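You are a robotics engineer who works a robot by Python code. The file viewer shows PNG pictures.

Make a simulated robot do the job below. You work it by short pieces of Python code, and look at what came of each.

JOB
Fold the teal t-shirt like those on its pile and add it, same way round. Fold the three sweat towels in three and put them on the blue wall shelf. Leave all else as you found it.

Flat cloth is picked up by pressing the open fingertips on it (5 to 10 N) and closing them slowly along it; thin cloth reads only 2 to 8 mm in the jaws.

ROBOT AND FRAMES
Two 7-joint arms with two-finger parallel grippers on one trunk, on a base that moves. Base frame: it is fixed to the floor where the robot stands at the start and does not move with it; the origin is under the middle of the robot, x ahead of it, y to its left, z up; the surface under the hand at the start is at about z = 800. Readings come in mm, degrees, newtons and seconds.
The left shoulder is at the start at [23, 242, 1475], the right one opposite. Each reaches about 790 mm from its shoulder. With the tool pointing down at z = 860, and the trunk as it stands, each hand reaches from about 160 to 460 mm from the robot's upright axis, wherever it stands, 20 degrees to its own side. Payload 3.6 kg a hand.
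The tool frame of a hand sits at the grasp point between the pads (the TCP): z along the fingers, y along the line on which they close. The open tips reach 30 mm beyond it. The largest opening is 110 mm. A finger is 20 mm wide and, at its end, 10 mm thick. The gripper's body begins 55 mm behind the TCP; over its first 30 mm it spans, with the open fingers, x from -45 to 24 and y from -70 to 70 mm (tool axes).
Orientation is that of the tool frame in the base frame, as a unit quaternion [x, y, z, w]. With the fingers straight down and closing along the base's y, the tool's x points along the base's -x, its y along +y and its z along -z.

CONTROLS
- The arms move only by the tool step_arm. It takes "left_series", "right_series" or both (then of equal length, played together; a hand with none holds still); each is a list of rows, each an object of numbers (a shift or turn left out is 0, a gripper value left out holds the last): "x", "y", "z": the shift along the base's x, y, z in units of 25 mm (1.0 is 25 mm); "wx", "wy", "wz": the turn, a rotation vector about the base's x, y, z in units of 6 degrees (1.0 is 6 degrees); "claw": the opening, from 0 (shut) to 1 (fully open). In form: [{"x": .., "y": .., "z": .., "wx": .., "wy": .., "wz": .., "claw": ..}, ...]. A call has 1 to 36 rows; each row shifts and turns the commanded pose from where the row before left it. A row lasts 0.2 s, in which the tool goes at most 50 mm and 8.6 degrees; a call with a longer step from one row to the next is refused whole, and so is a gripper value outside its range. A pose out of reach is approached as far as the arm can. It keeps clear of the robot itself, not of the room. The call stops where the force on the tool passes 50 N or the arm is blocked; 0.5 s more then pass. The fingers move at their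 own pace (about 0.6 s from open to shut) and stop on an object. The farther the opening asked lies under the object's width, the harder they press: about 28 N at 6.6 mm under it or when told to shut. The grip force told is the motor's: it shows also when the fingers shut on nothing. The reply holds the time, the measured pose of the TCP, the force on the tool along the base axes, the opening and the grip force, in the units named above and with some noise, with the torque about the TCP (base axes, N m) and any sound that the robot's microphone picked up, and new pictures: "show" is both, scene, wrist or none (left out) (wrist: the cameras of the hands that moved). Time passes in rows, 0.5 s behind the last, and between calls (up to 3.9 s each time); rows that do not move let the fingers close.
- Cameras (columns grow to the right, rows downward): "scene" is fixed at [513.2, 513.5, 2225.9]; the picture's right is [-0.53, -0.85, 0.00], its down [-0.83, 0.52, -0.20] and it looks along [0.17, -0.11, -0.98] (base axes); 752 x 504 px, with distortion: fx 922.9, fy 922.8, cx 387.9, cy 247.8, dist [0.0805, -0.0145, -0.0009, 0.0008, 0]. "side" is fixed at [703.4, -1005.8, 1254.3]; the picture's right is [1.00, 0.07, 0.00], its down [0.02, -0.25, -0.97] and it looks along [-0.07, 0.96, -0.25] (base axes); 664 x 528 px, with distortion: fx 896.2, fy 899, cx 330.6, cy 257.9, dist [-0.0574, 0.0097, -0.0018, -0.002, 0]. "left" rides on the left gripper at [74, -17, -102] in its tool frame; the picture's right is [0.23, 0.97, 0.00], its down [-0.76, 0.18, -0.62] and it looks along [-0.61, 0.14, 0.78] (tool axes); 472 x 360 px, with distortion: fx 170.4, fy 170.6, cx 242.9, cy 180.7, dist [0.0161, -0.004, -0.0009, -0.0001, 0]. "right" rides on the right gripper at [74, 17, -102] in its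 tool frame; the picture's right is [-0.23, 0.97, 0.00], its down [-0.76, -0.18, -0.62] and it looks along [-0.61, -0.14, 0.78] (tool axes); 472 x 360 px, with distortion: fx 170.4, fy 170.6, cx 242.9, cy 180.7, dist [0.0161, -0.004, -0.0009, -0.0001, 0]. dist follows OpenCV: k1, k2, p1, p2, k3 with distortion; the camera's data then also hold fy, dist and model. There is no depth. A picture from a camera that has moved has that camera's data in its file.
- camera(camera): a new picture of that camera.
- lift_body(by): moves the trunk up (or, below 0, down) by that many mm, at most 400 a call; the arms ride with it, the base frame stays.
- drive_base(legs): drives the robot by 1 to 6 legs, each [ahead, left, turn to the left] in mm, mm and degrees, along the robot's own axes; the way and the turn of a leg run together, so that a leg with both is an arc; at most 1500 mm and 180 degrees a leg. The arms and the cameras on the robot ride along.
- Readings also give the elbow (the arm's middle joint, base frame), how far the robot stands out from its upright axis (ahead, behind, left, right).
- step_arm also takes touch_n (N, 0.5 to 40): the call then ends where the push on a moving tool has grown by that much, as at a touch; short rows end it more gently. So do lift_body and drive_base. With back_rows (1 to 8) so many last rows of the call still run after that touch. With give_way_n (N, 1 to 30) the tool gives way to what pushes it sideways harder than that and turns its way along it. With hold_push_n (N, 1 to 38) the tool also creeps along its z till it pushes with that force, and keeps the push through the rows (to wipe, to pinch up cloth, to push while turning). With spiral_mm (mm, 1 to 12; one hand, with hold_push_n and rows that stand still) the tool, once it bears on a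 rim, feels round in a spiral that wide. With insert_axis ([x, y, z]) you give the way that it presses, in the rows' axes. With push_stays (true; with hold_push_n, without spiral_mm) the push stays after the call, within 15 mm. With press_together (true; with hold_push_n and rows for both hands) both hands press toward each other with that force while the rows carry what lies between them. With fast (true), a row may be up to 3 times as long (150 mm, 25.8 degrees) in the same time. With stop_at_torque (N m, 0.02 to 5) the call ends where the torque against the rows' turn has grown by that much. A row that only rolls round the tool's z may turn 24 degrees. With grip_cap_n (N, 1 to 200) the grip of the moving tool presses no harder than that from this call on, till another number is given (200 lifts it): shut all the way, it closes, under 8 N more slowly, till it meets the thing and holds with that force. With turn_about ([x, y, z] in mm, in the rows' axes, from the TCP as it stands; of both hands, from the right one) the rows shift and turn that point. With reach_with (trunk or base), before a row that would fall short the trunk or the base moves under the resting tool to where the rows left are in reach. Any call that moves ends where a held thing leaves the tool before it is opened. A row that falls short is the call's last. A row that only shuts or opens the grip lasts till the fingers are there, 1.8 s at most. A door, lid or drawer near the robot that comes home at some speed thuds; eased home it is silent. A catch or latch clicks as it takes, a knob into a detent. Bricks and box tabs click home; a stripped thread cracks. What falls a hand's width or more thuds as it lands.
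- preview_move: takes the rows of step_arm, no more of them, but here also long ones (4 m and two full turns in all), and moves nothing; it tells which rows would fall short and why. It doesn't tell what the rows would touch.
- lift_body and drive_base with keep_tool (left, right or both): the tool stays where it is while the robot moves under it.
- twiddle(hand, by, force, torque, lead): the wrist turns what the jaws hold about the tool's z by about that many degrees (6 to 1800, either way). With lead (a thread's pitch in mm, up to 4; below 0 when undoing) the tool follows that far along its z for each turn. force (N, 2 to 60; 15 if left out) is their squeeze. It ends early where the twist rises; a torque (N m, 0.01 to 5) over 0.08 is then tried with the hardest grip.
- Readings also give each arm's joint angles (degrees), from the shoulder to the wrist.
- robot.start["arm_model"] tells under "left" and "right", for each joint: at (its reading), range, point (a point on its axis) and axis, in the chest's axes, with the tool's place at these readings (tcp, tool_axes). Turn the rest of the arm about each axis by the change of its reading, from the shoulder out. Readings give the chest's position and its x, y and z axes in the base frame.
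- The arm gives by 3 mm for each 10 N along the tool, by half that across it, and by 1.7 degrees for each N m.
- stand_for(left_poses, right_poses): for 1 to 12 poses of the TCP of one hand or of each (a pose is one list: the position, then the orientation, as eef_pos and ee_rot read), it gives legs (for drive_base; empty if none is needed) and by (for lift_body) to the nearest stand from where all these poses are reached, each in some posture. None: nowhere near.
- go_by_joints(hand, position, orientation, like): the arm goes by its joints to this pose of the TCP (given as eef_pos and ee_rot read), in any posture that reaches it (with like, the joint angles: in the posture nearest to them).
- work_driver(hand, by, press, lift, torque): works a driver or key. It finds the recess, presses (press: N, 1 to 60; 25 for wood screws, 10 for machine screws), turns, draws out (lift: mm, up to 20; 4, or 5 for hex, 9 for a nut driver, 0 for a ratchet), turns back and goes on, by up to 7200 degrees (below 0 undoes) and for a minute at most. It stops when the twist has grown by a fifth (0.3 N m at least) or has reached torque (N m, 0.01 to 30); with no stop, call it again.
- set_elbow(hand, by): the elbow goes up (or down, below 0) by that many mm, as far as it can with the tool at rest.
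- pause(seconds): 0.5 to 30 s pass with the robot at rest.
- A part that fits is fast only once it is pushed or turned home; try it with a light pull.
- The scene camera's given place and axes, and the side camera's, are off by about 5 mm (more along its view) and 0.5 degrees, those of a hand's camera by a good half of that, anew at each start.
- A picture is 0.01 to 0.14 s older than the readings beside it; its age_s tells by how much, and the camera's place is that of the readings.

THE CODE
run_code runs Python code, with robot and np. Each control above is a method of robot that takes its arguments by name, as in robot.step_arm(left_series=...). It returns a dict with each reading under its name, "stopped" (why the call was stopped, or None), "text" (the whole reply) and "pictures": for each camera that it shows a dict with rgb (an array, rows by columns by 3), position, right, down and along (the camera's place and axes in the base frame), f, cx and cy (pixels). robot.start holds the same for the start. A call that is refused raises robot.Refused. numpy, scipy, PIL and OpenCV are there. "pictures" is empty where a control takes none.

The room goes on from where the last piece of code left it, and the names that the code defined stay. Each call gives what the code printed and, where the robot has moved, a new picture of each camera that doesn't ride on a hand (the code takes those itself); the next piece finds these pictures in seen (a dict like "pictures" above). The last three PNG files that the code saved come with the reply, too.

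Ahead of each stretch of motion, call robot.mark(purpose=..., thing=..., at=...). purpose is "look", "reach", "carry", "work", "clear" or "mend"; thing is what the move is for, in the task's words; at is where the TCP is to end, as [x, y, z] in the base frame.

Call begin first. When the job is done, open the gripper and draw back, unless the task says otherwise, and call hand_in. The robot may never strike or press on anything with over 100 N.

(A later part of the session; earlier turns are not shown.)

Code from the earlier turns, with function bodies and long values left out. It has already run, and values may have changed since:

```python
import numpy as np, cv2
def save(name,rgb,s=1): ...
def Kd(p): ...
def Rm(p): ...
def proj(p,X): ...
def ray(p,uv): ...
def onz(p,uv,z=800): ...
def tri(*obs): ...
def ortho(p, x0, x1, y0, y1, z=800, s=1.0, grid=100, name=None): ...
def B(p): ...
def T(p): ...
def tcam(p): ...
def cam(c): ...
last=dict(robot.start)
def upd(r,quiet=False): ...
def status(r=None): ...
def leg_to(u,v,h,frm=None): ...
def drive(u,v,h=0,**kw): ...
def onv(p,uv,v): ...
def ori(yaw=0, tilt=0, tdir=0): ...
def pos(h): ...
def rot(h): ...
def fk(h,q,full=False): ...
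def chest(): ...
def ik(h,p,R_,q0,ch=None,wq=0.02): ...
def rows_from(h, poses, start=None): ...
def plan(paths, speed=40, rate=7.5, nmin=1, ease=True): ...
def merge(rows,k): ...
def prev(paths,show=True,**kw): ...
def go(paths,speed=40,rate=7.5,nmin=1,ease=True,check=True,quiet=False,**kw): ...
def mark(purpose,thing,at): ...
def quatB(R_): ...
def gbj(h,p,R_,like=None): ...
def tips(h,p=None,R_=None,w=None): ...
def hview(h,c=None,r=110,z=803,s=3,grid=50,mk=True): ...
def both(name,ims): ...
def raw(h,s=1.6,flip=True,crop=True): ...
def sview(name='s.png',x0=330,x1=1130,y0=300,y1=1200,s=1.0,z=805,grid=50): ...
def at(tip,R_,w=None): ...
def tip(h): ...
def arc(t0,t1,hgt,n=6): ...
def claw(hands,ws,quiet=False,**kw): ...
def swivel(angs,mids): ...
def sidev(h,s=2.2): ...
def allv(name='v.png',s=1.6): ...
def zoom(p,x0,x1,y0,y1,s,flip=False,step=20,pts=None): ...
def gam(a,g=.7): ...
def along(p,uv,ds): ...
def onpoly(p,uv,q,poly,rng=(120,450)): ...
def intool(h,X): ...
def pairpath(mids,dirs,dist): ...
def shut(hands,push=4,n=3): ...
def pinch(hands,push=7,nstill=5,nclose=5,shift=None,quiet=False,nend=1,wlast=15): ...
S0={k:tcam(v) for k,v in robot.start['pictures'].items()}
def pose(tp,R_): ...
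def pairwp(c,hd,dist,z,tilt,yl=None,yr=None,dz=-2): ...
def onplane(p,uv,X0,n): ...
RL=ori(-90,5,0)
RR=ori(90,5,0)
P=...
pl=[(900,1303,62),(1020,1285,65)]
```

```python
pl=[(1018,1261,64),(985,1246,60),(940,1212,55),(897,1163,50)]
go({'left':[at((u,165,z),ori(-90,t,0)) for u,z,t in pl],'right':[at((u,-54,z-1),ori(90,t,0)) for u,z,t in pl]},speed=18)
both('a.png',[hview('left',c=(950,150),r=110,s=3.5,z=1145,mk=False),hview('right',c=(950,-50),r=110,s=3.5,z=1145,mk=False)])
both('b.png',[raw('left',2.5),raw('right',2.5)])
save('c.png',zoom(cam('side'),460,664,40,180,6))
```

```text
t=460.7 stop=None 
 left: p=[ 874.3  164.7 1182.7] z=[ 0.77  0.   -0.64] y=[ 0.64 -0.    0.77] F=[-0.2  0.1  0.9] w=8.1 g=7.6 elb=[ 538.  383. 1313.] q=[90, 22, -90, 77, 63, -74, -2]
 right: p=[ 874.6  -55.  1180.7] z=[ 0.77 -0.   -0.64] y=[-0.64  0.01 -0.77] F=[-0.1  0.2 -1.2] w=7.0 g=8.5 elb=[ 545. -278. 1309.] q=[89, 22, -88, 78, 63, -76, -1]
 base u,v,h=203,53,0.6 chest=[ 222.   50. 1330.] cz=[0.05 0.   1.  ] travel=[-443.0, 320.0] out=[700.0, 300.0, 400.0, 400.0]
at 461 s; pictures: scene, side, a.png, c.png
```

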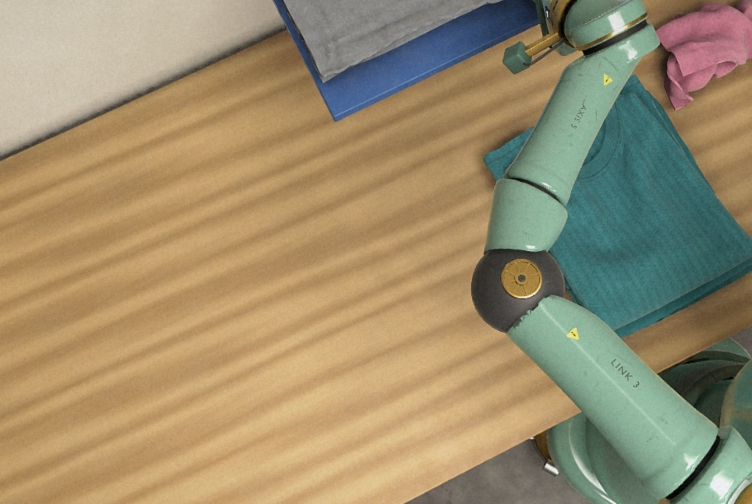

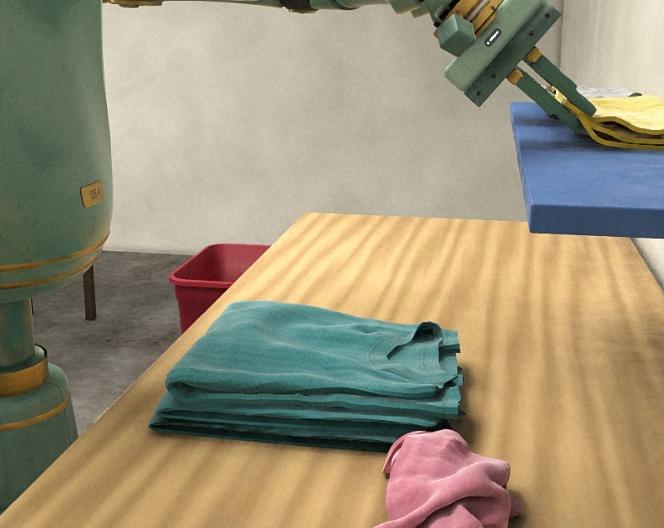

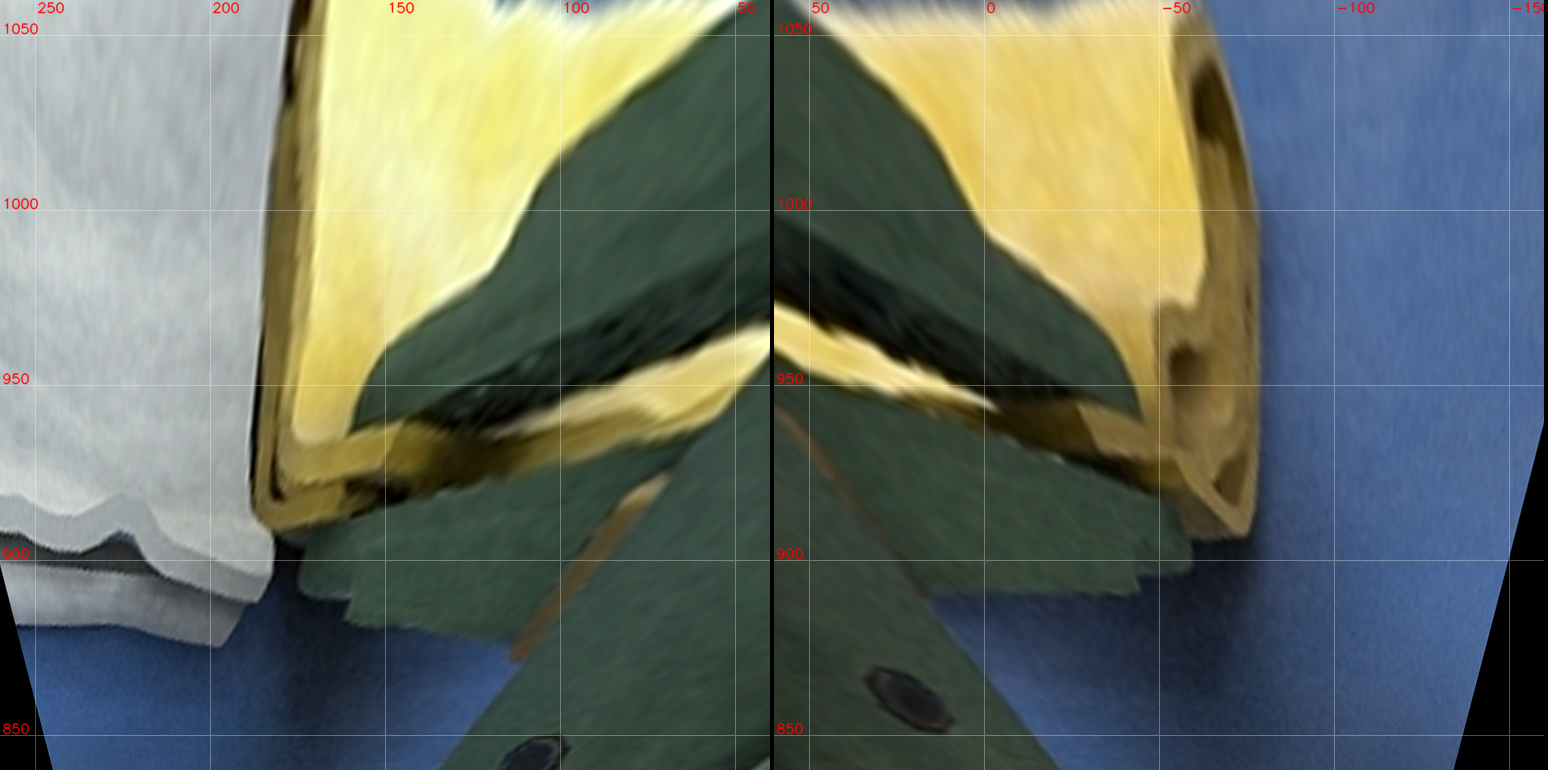

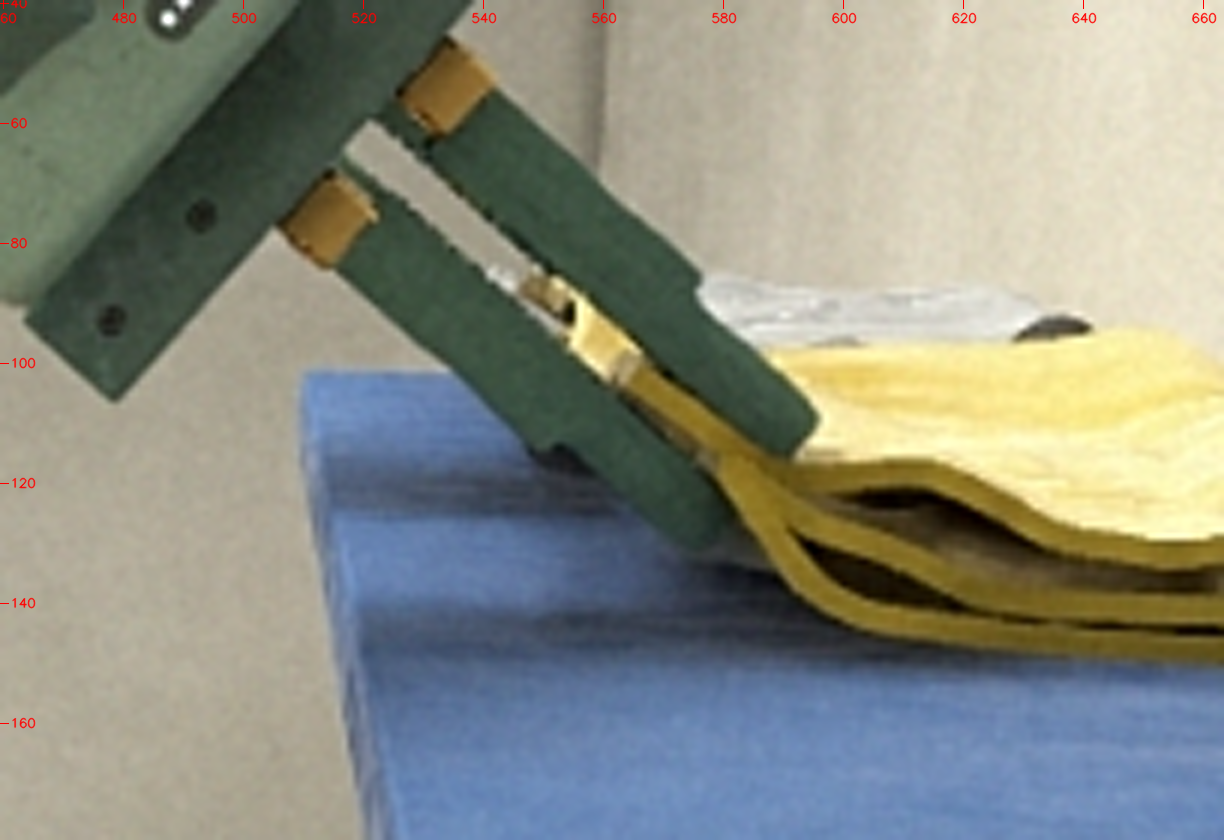

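```python
R1=ori(-90,50,0); R2=ori(90,50,0)
mark('clear','folded yellow sweat towel',(790,165,1215))
go({'left':[at((893,165,1159),R1)],'right':[at((893,-54,1158),R2)]},speed=10,quiet=True)
go({'left':[at((893,165,1160),R1,22)],'right':[at((893,-54,1159),R2,22)]},speed=10,nmin=2,quiet=True)
go({'left':[at((870,165,1165),R1,24),at((820,165,1195),R1,28)],'right':[at((870,-54,1164),R2,24),at((820,-54,1195),R2,28)]},speed=14)
both('a.png',[hview('left',c=(950,100),r=140,s=2.7,z=1148,mk=False),hview('right',c=(950,0),r=140,s=2.7,z=1148,mk=False)])
both('b.png',[raw('left',2,crop=False),raw('right',2,crop=False)])
save('c.png',zoom(cam('side'),460,664,40,180,6))
```

```text
t=464.4 stop=None 
 left: p=[ 797.   164.5 1214.4] z=[ 0.77  0.   -0.64] y=[ 0.64 -0.    0.77] F=[-0.9  0.5  0.9] w=28.1 g=0.1 elb=[ 523.  424. 1333.] q=[94, 30, -90, 100, 68, -89, 13]
 right: p=[ 797.1  -54.3 1214. ] z=[ 0.77 -0.   -0.64] y=[-0.64  0.   -0.77] F=[-0.2 -0.4 -1.3] w=28.1 g=0.1 elb=[ 530. -318. 1330.] q=[93, 30, -89, 100, 69, -92, 14]
 base u,v,h=203,53,0.6 chest=[ 222.   50. 1330.] cz=[0.05 0.   1.  ] travel=[-443.0, 320.0] out=[630.0, 300.0, 430.0, 430.0]
at 464 s; pictures: scene, side, a.png, b.png, c.png
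```

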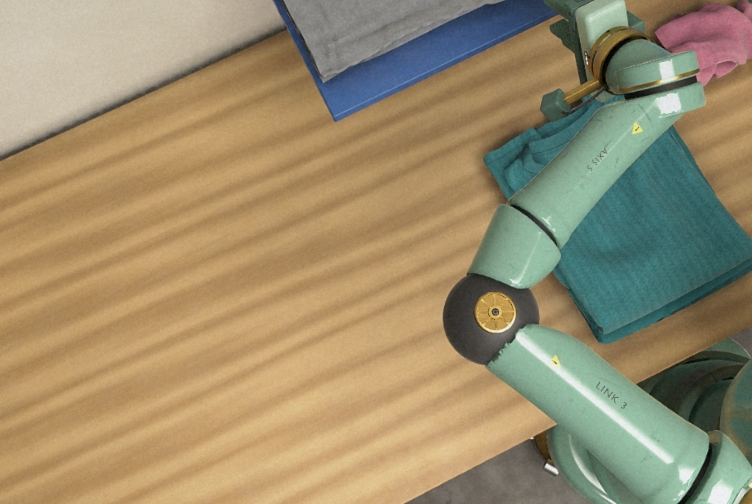

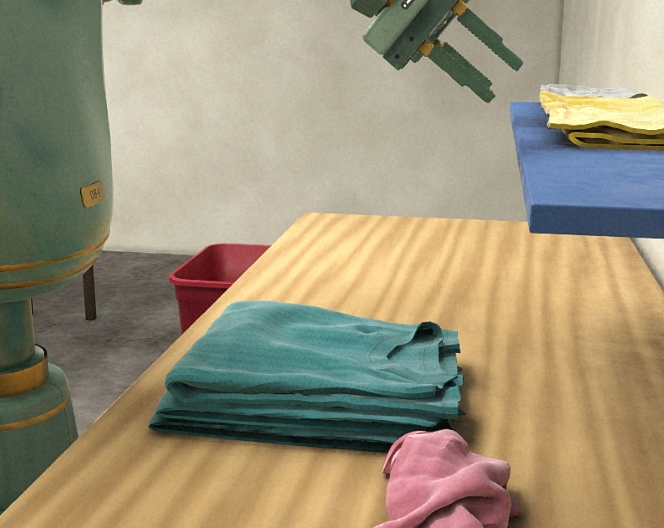

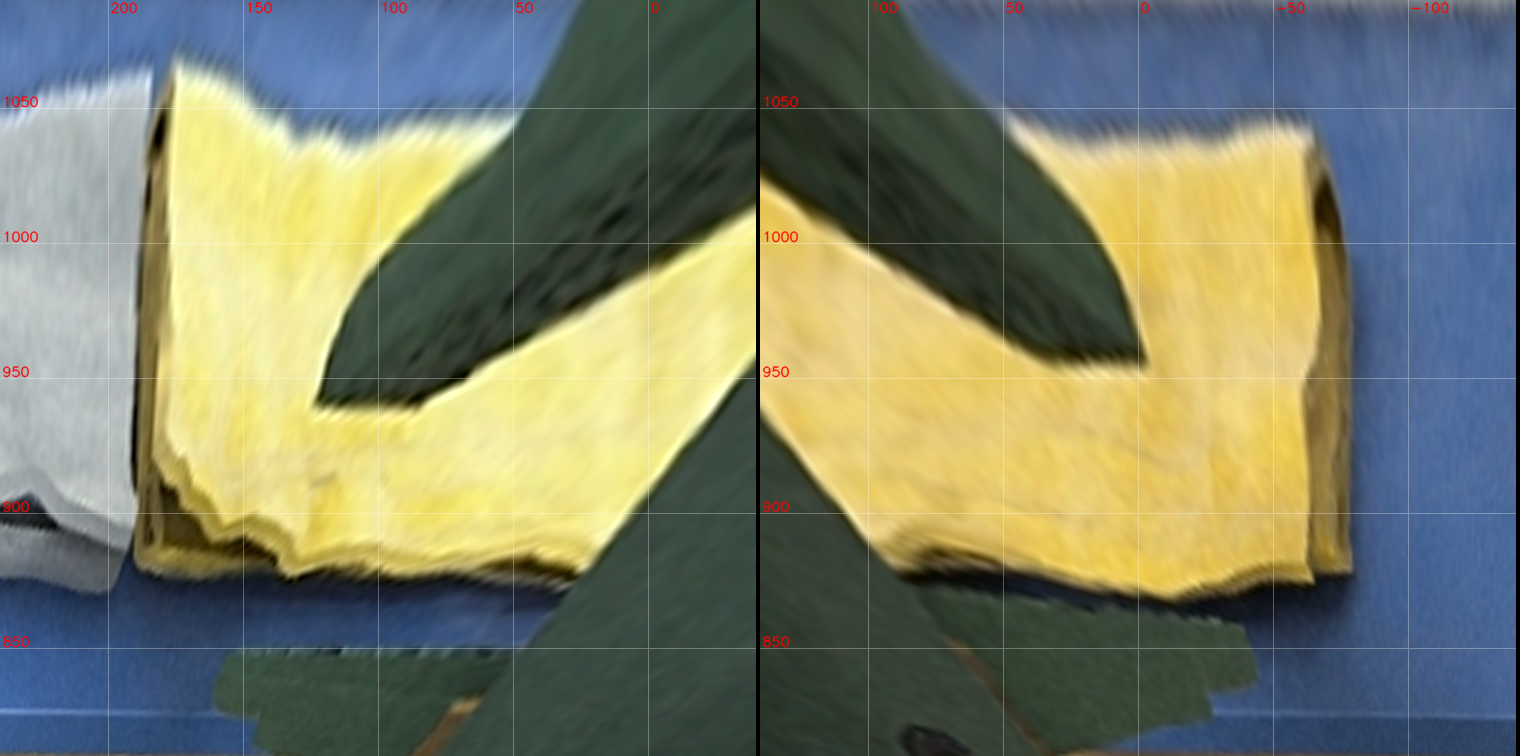

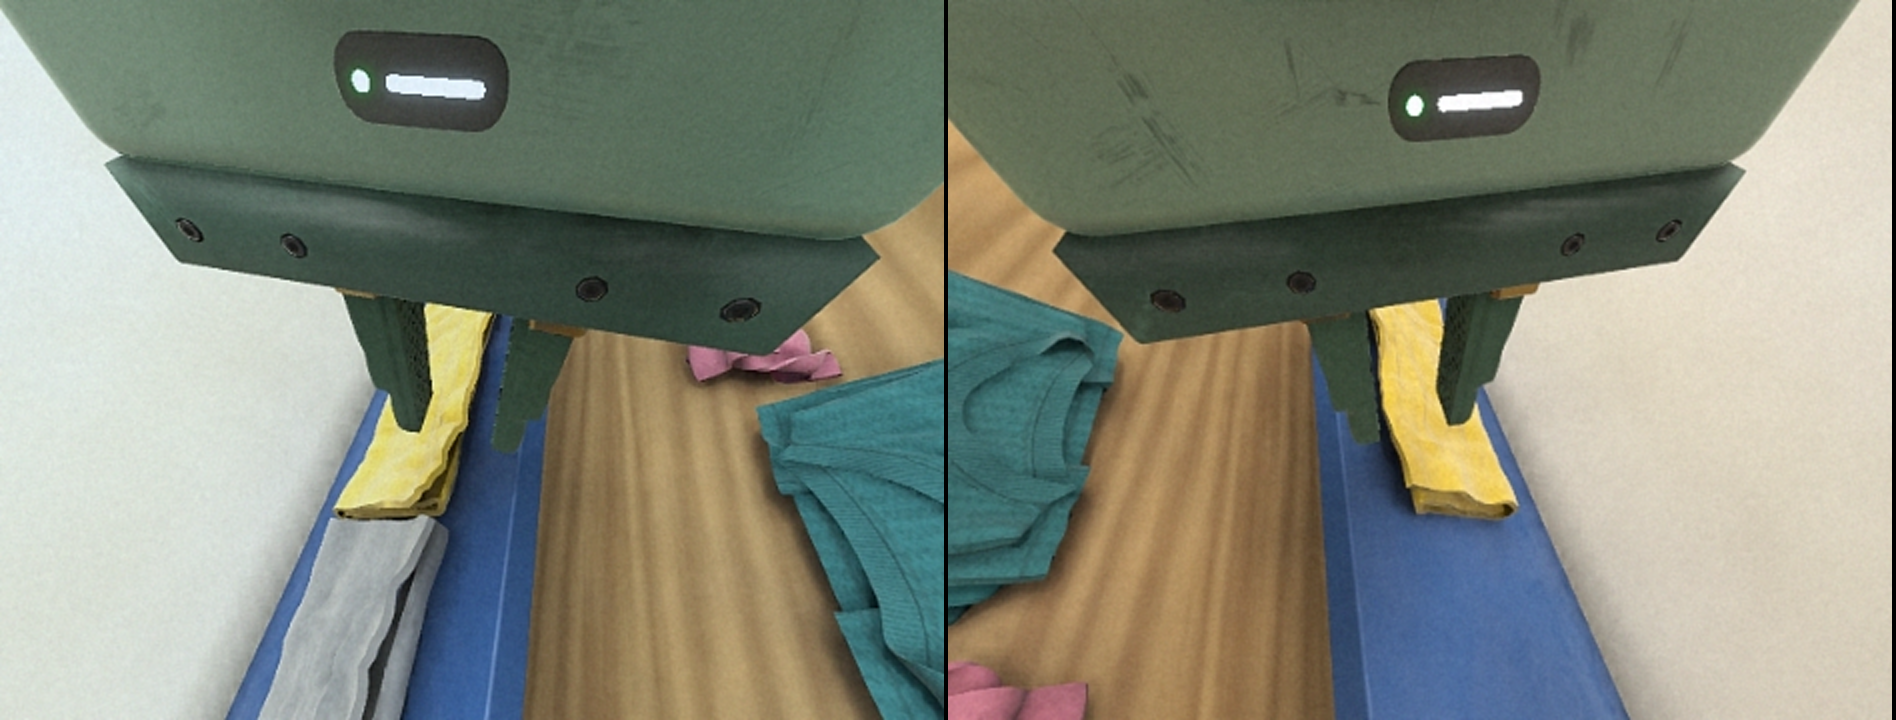

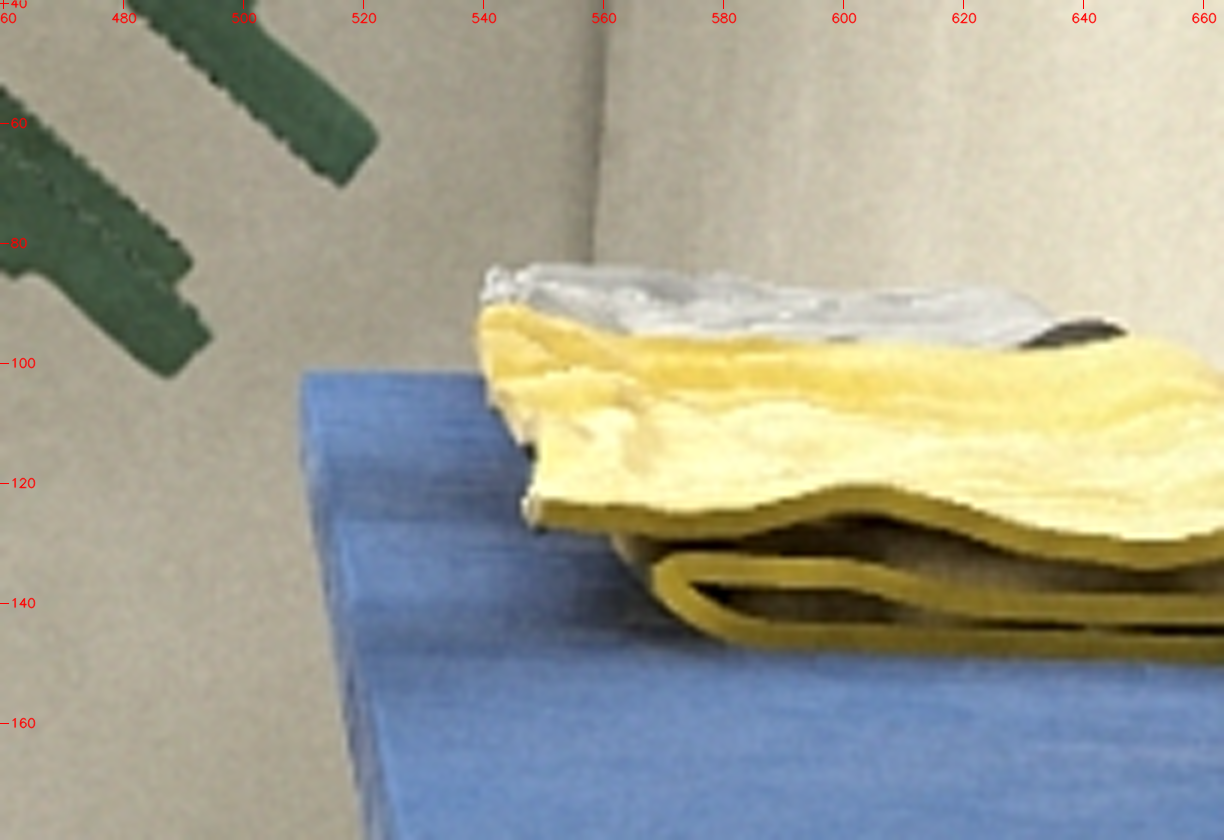

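```python
mark('reach','pink sweat towel corners',(720,-290,850))
P={'left':[at((745,125,1150),ori(-84,28,0),32),at((680,72,1050),ori(-76,8,0),33)],'right':[at((750,-80,1150),ori(96,28,0),32),at((712,-115,1050),ori(104,8,0),33)]}
go(P,speed=45,quiet=True)
drive(203,10,-14)
upd(robot.lift_body(by=-80),True)
print(tip('left'),tip('right'))
PL4=cam('left'); PR4=cam('right')
both('a.png',[hview('left',c=(770,-130),r=120,s=3.2,z=840),hview('right',c=(770,-240),r=120,s=3.2,z=810)])
both('b.png',[raw('left',2.5)[:, :900],raw('right',2.5)[:,300:]])
```

```text
t=467.8 stop=None 
 left: p=[ 664.4  -92.7 1079.9] z=[ 0.13 -0.03 -0.99] y=[ 0.99 -0.    0.13] F=[0.2 0.2 0.7] w=31.1 g=0.1 elb=[ 609.  200. 1300.] q=[88, 14, -94, 89, 108, -99, 31]
 right: p=[ 647.4 -281.8 1079.7] z=[ 0.13 -0.04 -0.99] y=[-0.99  0.01 -0.13] F=[-0.1 -0.4 -0.1] w=34.0 g=0.1 elb=[ 399. -457. 1295.] q=[86, 36, -91, 95, 107, -98, -13]
 base u,v,h=201,6,-13.9 chest=[2.20e+02 1.00e+00 1.33e+03] cz=[ 0.05 -0.01  1.  ] travel=[-443.0, 320.0] out=[560.0, 310.0, 350.0, 460.0]
[667.87356417 -92.20786696 971.57035137] [ 650.82896531 -282.55303794  971.09195607]
at 469 s; pictures: scene, side, a.png, b.png
```

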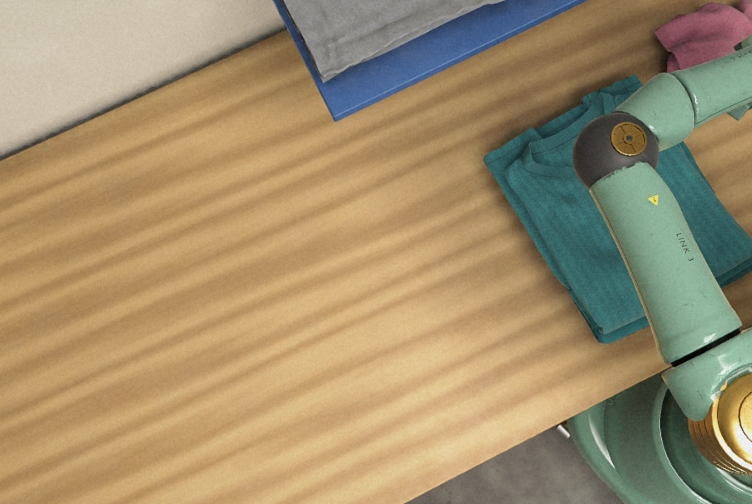

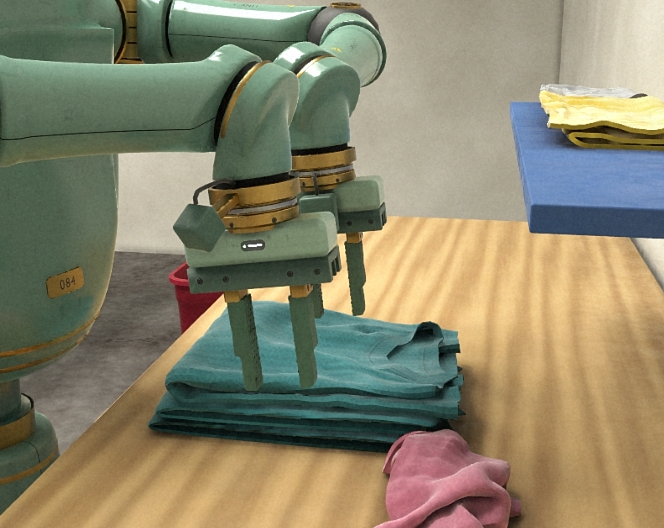

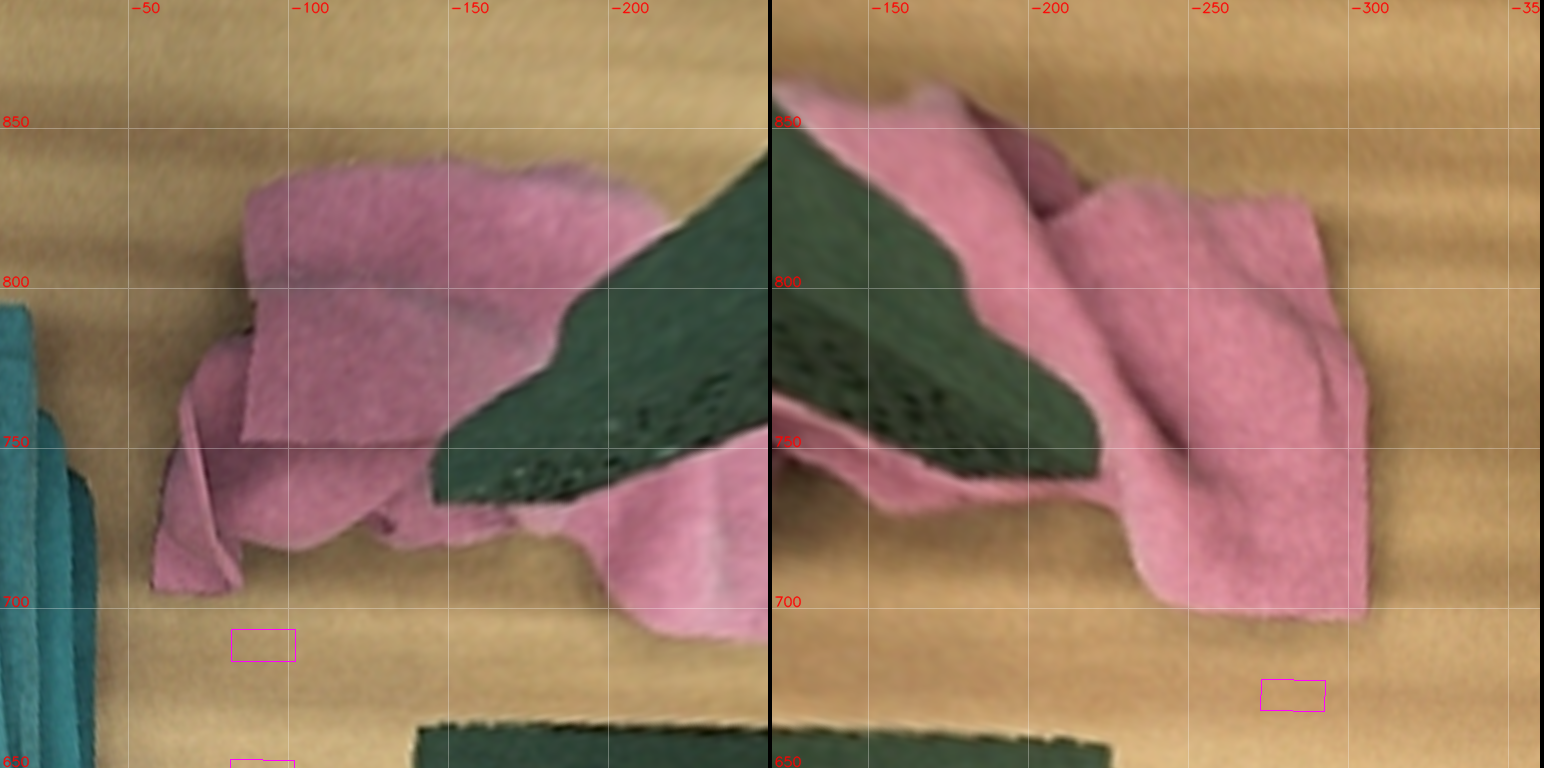

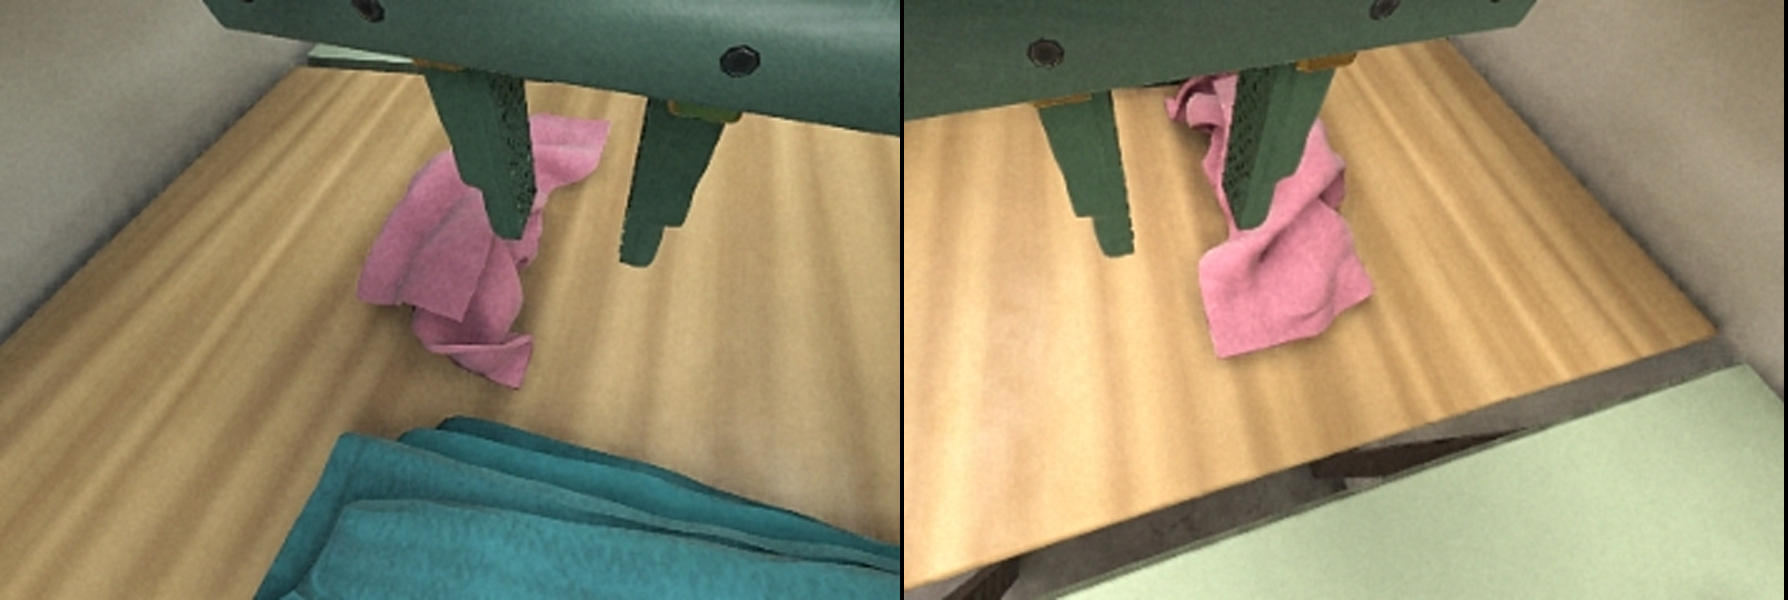

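```python
pd=cam('side')
uvL=proj(PL4,[752,-86,840]); print(uvL)
print('L+scene',tri((PL4,uvL),(S0['scene'],(683,75.5))))
for s in [(406,436),(404,437),(408,435),(415,434)]: print('L+side',s,tri((PL4,uvL),(pd,s)))
for z in (840,850,860,870): print(z,onz(PL4,uvL,z).round(),proj(pd,onz(PL4,uvL,z)).round(1),proj(PR4,onz(PL4,uvL,z)).round(1),proj(S0['scene'],onz(PL4,uvL,z)).round(1))
both('a.png',[zoom(PL4,250,335,75,175,8,flip=True,step=10),zoom(PR4,215,275,170,220,12,flip=True,step=10)])
save('b.png',zoom(pd,370,470,415,490,12,step=10))
save('c.png',zoom(S0['left'],0,70,160,230,12,flip=True,step=10))
```

```text
[286.69072498 111.03789348]
L+scene (array([743.1, -83.4, 874. ]), [8.5, 8.5])
L+side (406, 436) (array([738.8, -85.5, 846.8]), [9.5, 9.5])
L+side (404, 437) (array([737.8, -85.8, 846.3]), [10.6, 10.6])
L+side (408, 435) (array([739.7, -85.1, 847.4]), [8.4, 8.4])
L+side (415, 434) (array([743.6, -84.6, 847.2]), [4.8, 4.8])
840 [752. -86. 840.] [427.2 440. ] [229.1 207.3] [672.2  83.6]
850 [747. -83. 850.] [423.2 429.6] [230.4 211.2] [674.1  84.4]
860 [743. -80. 860.] [419.3 419.2] [231.8 215.4] [676.   85.2]
870 [738. -78. 870.] [415.4 408.8] [233.3 219.7] [677.9  86. ]
at 469 s; pictures: a.png, b.png, c.png
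```

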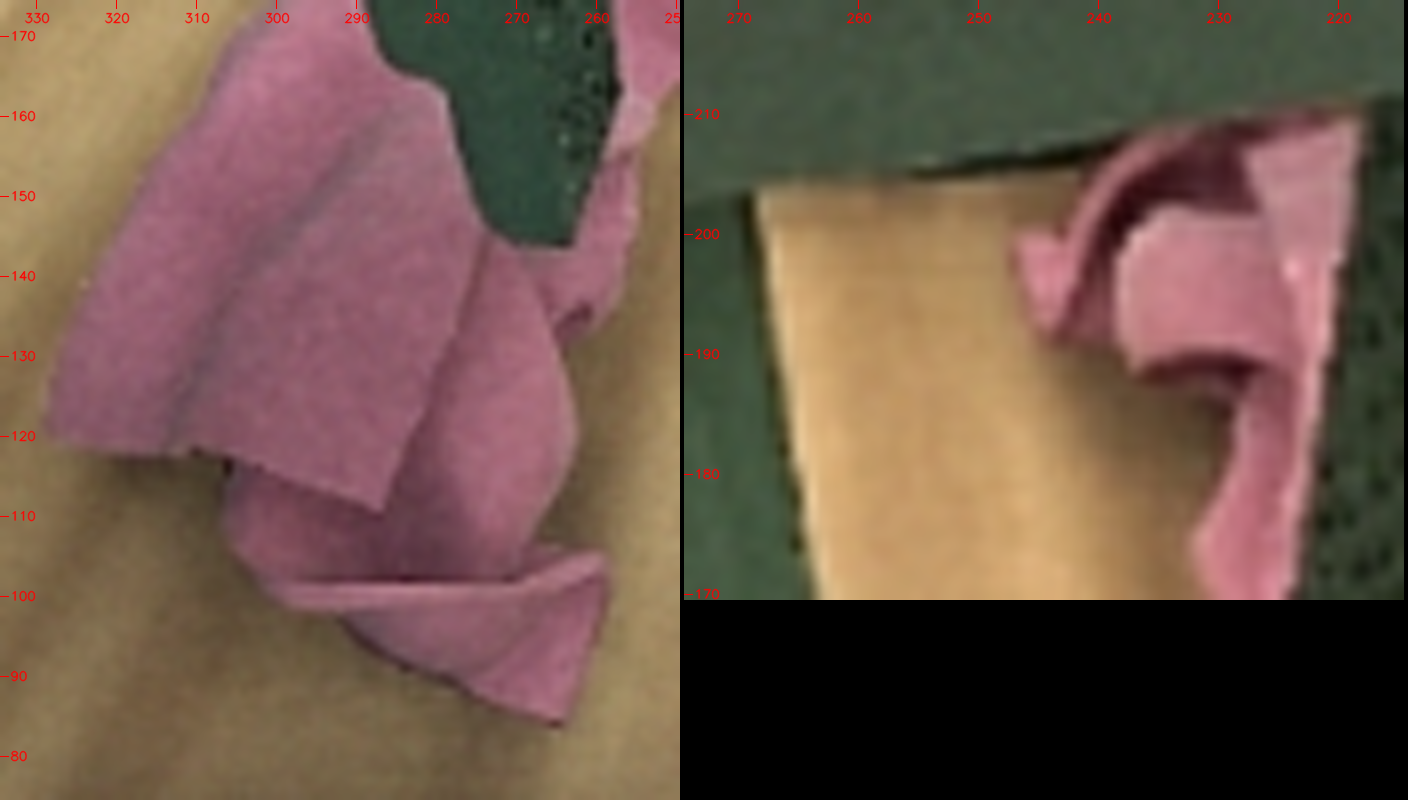

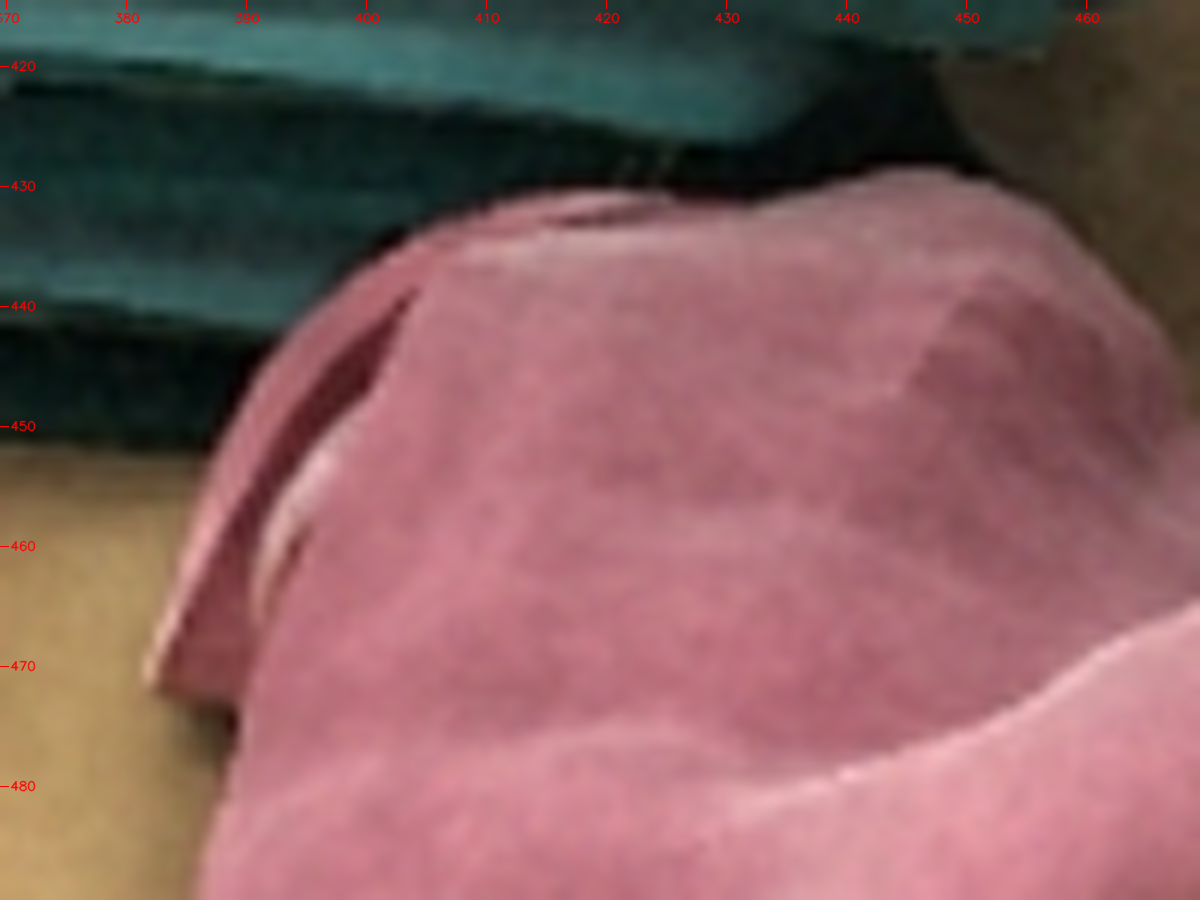

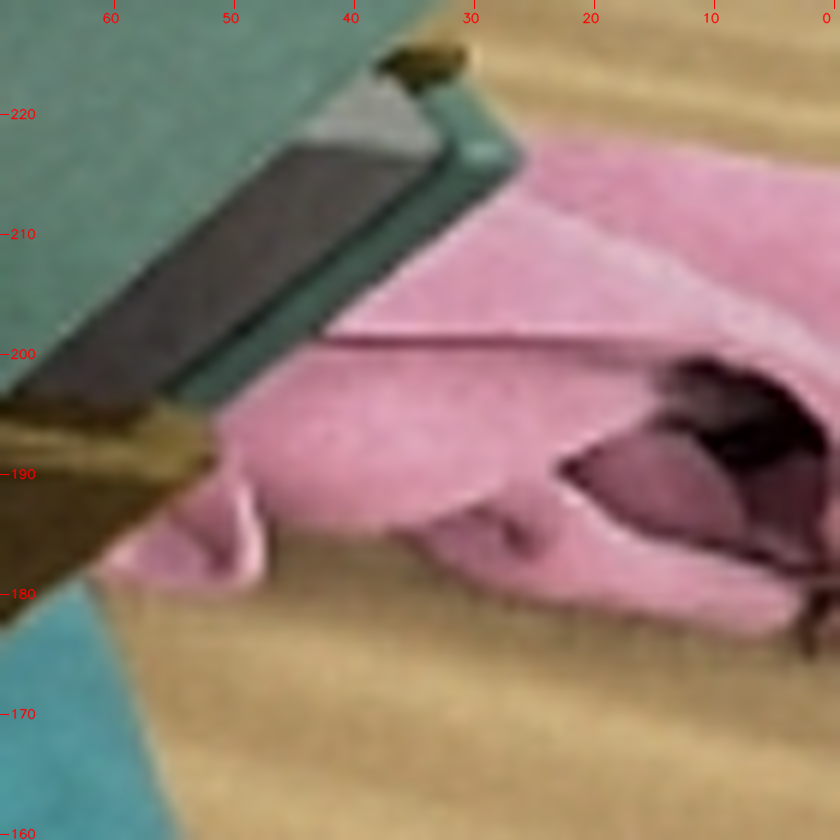

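```python
RL=ori(-90,50,0); RR=ori(90,2,0)
P={'left':[at((700,-95,915),ori(-90,35,0),28),at((734,-96,862),RL,26)],'right':[at((690,-290,900),RR,33),at((701,-291,826),RR,33)]}
go(P,speed=30)
PL5=cam('left')
both('a.png',[zoom(PL5,190,330,70,190,7,flip=True,step=10),hview('right',c=(715,-280),r=60,s=6,z=805)])
save('b.png',zoom(cam('side'),300,470,380,500,7,step=10))
```

```text
t=471.3 stop=None 
 left: p=[712.1 -97.2 880.5] z=[ 0.77  0.   -0.64] y=[ 0.64 -0.    0.77] F=[-0.7  0.6  0.6] w=28.1 g=0.1 elb=[ 602.  148. 1152.] q=[80, 4, -119, 86, 56, -98, 62]
 right: p=[ 700.7 -290.4  854.5] z=[ 0.03  0.   -1.  ] y=[-1.   -0.   -0.03] F=[0.  0.  0.2] w=34.0 g=0.0 elb=[ 438. -398. 1125.] q=[71, 23, -86, 64, 97, -88, -36]
 base u,v,h=201,6,-13.9 chest=[ 237.   -2. 1249.] cz=[ 0.09 -0.02  1.  ] travel=[-363.0, 400.0] out=[620.0, 310.0, 310.0, 400.0]
at 471 s; pictures: scene, side, a.png, b.png
```

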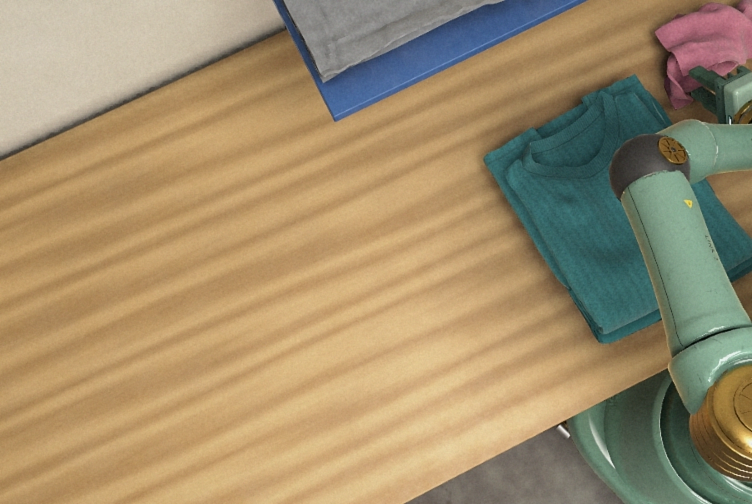

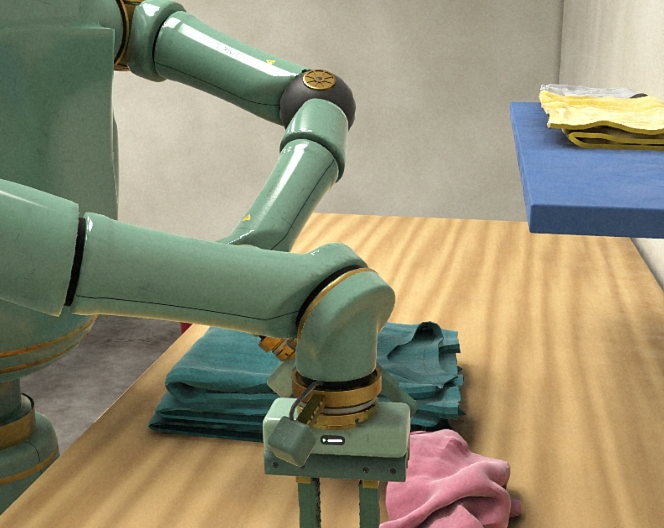

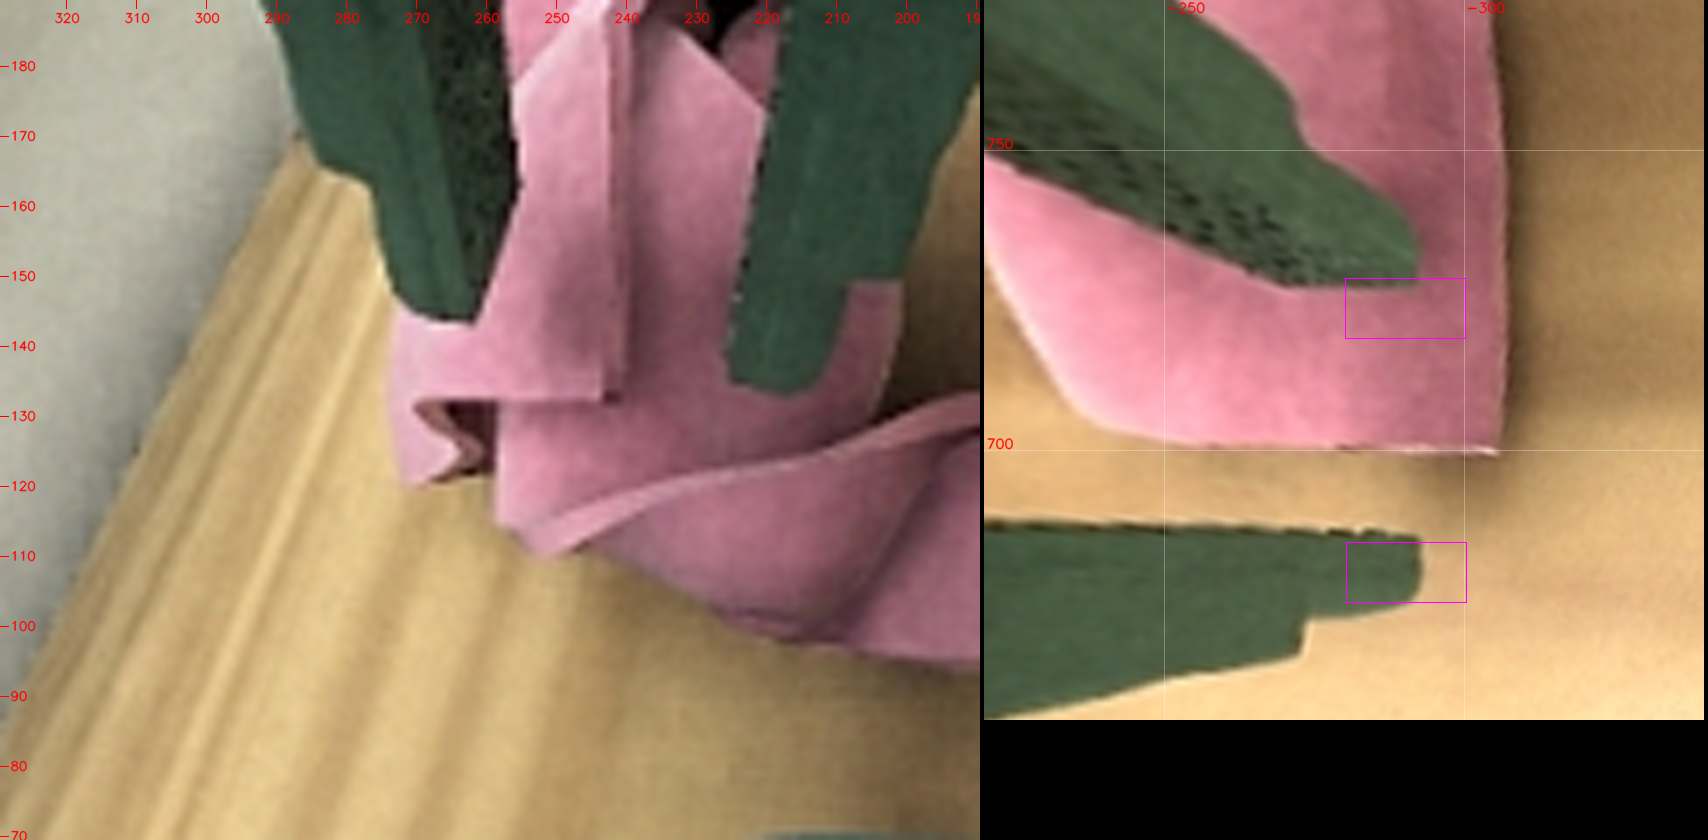

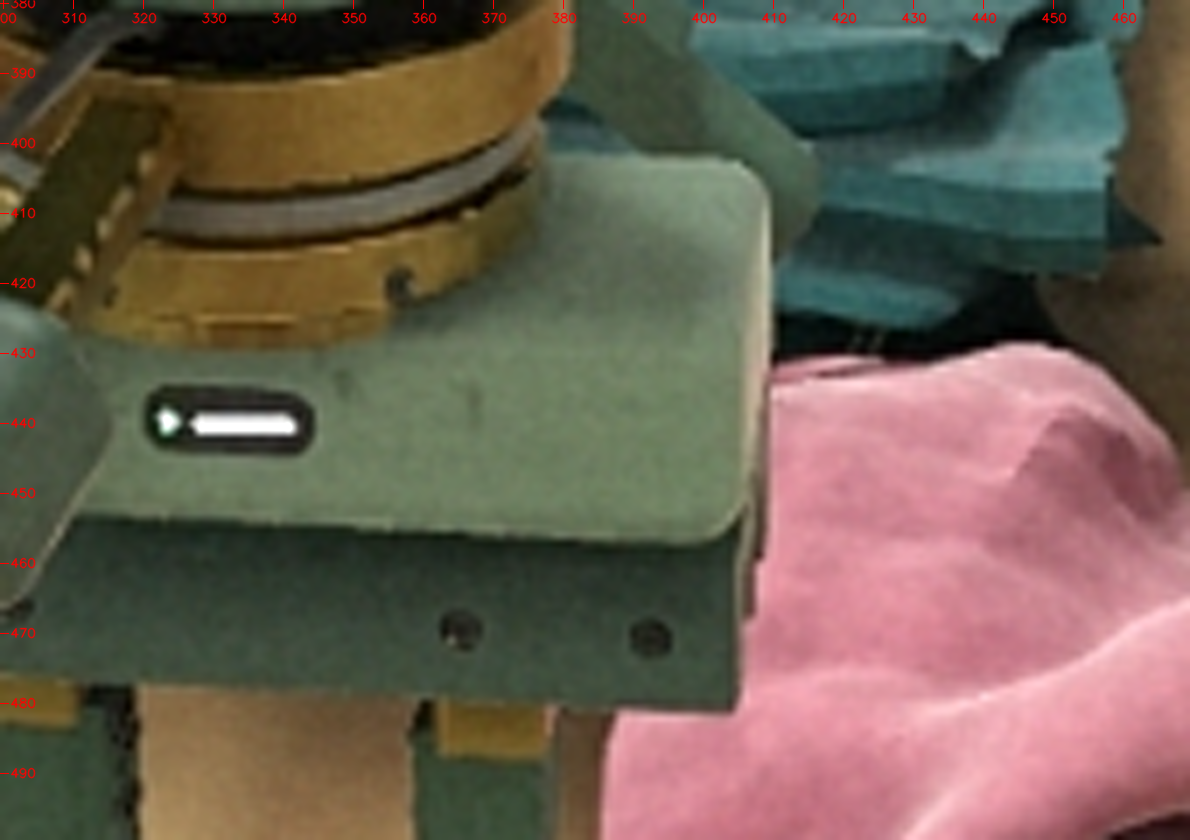

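```python
X,e=tri((PL4,(286.7,111)),(PL5,(242.3,132.7))); print(X,e,intool('left',X))
X2,e=tri((PL4,(302,117)),(PL5,(259,132.3))); print(X2,e,intool('left',X2))
# points along the short edge, by the plane seen from PL4
o,a=ray(PL4,(286.7,111)); o,b=ray(PL4,(274,144)); nn=np.cross(a,b)
for uv in [(241.7,145),(241.8,160),(242.2,180)]:
    Y=onplane(PL5,uv,o,nn); print(uv,Y.round(1),intool('left',Y))
print(tip('left'))
```

```text
[749.8 -85.5 844.3] [0.8, 0.8] [11.5 -3.5 22.2]
[776.9 -89.1 846.1] [0.7, 0.7] [ 7.9 15.3 41.8]
(241.7, 145) [748.5 -97.2 847.6] [-0.2 -1.8 19. ]
(241.8, 160) [ 745.6 -109.9  854. ] [-12.9   1.2  12.7]
(242.2, 180) [ 741.3 -127.3  863.3] [-30.2   5.6   3.4]
[735.06331819 -97.08160527 861.21745169]
at 471 s; pictures: none, as the robot has not moved
```

```python
go({'left':[at((748,-97,856),RL),at((765,-97,842.5),RL)],'right':[at((703,-292,816),RR),at((703.5,-292,809),RR)]},speed=12)
both('a.png',[zoom(cam('left'),190,310,80,190,7,flip=True,step=10),zoom(cam('right'),190,310,80,190,7,flip=True,step=10)])
```

```text
t=472.7 stop=None 
 left: p=[741.3 -96.4 861.8] z=[ 0.76 -0.01 -0.65] y=[ 0.65 -0.    0.76] F=[-0.8  0.7  1.3] w=25.1 g=0.1 elb=[ 600.  145. 1147.] q=[79, 3, -120, 78, 52, -88, 56]
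 right: p=[ 702.1 -292.5  839.5] z=[ 0.04 -0.   -1.  ] y=[-1.   -0.   -0.04] F=[ 0.2 -0.1  0. ] w=34.0 g=0.0 elb=[ 437. -392. 1118.] q=[70, 22, -86, 61, 95, -86, -38]
 base u,v,h=201,6,-13.9 chest=[ 237.   -2. 1250.] cz=[ 0.09 -0.02  1.  ] travel=[-363.0, 400.0] out=[620.0, 310.0, 310.0, 400.0]
at 473 s; pictures: scene, side, a.png
```

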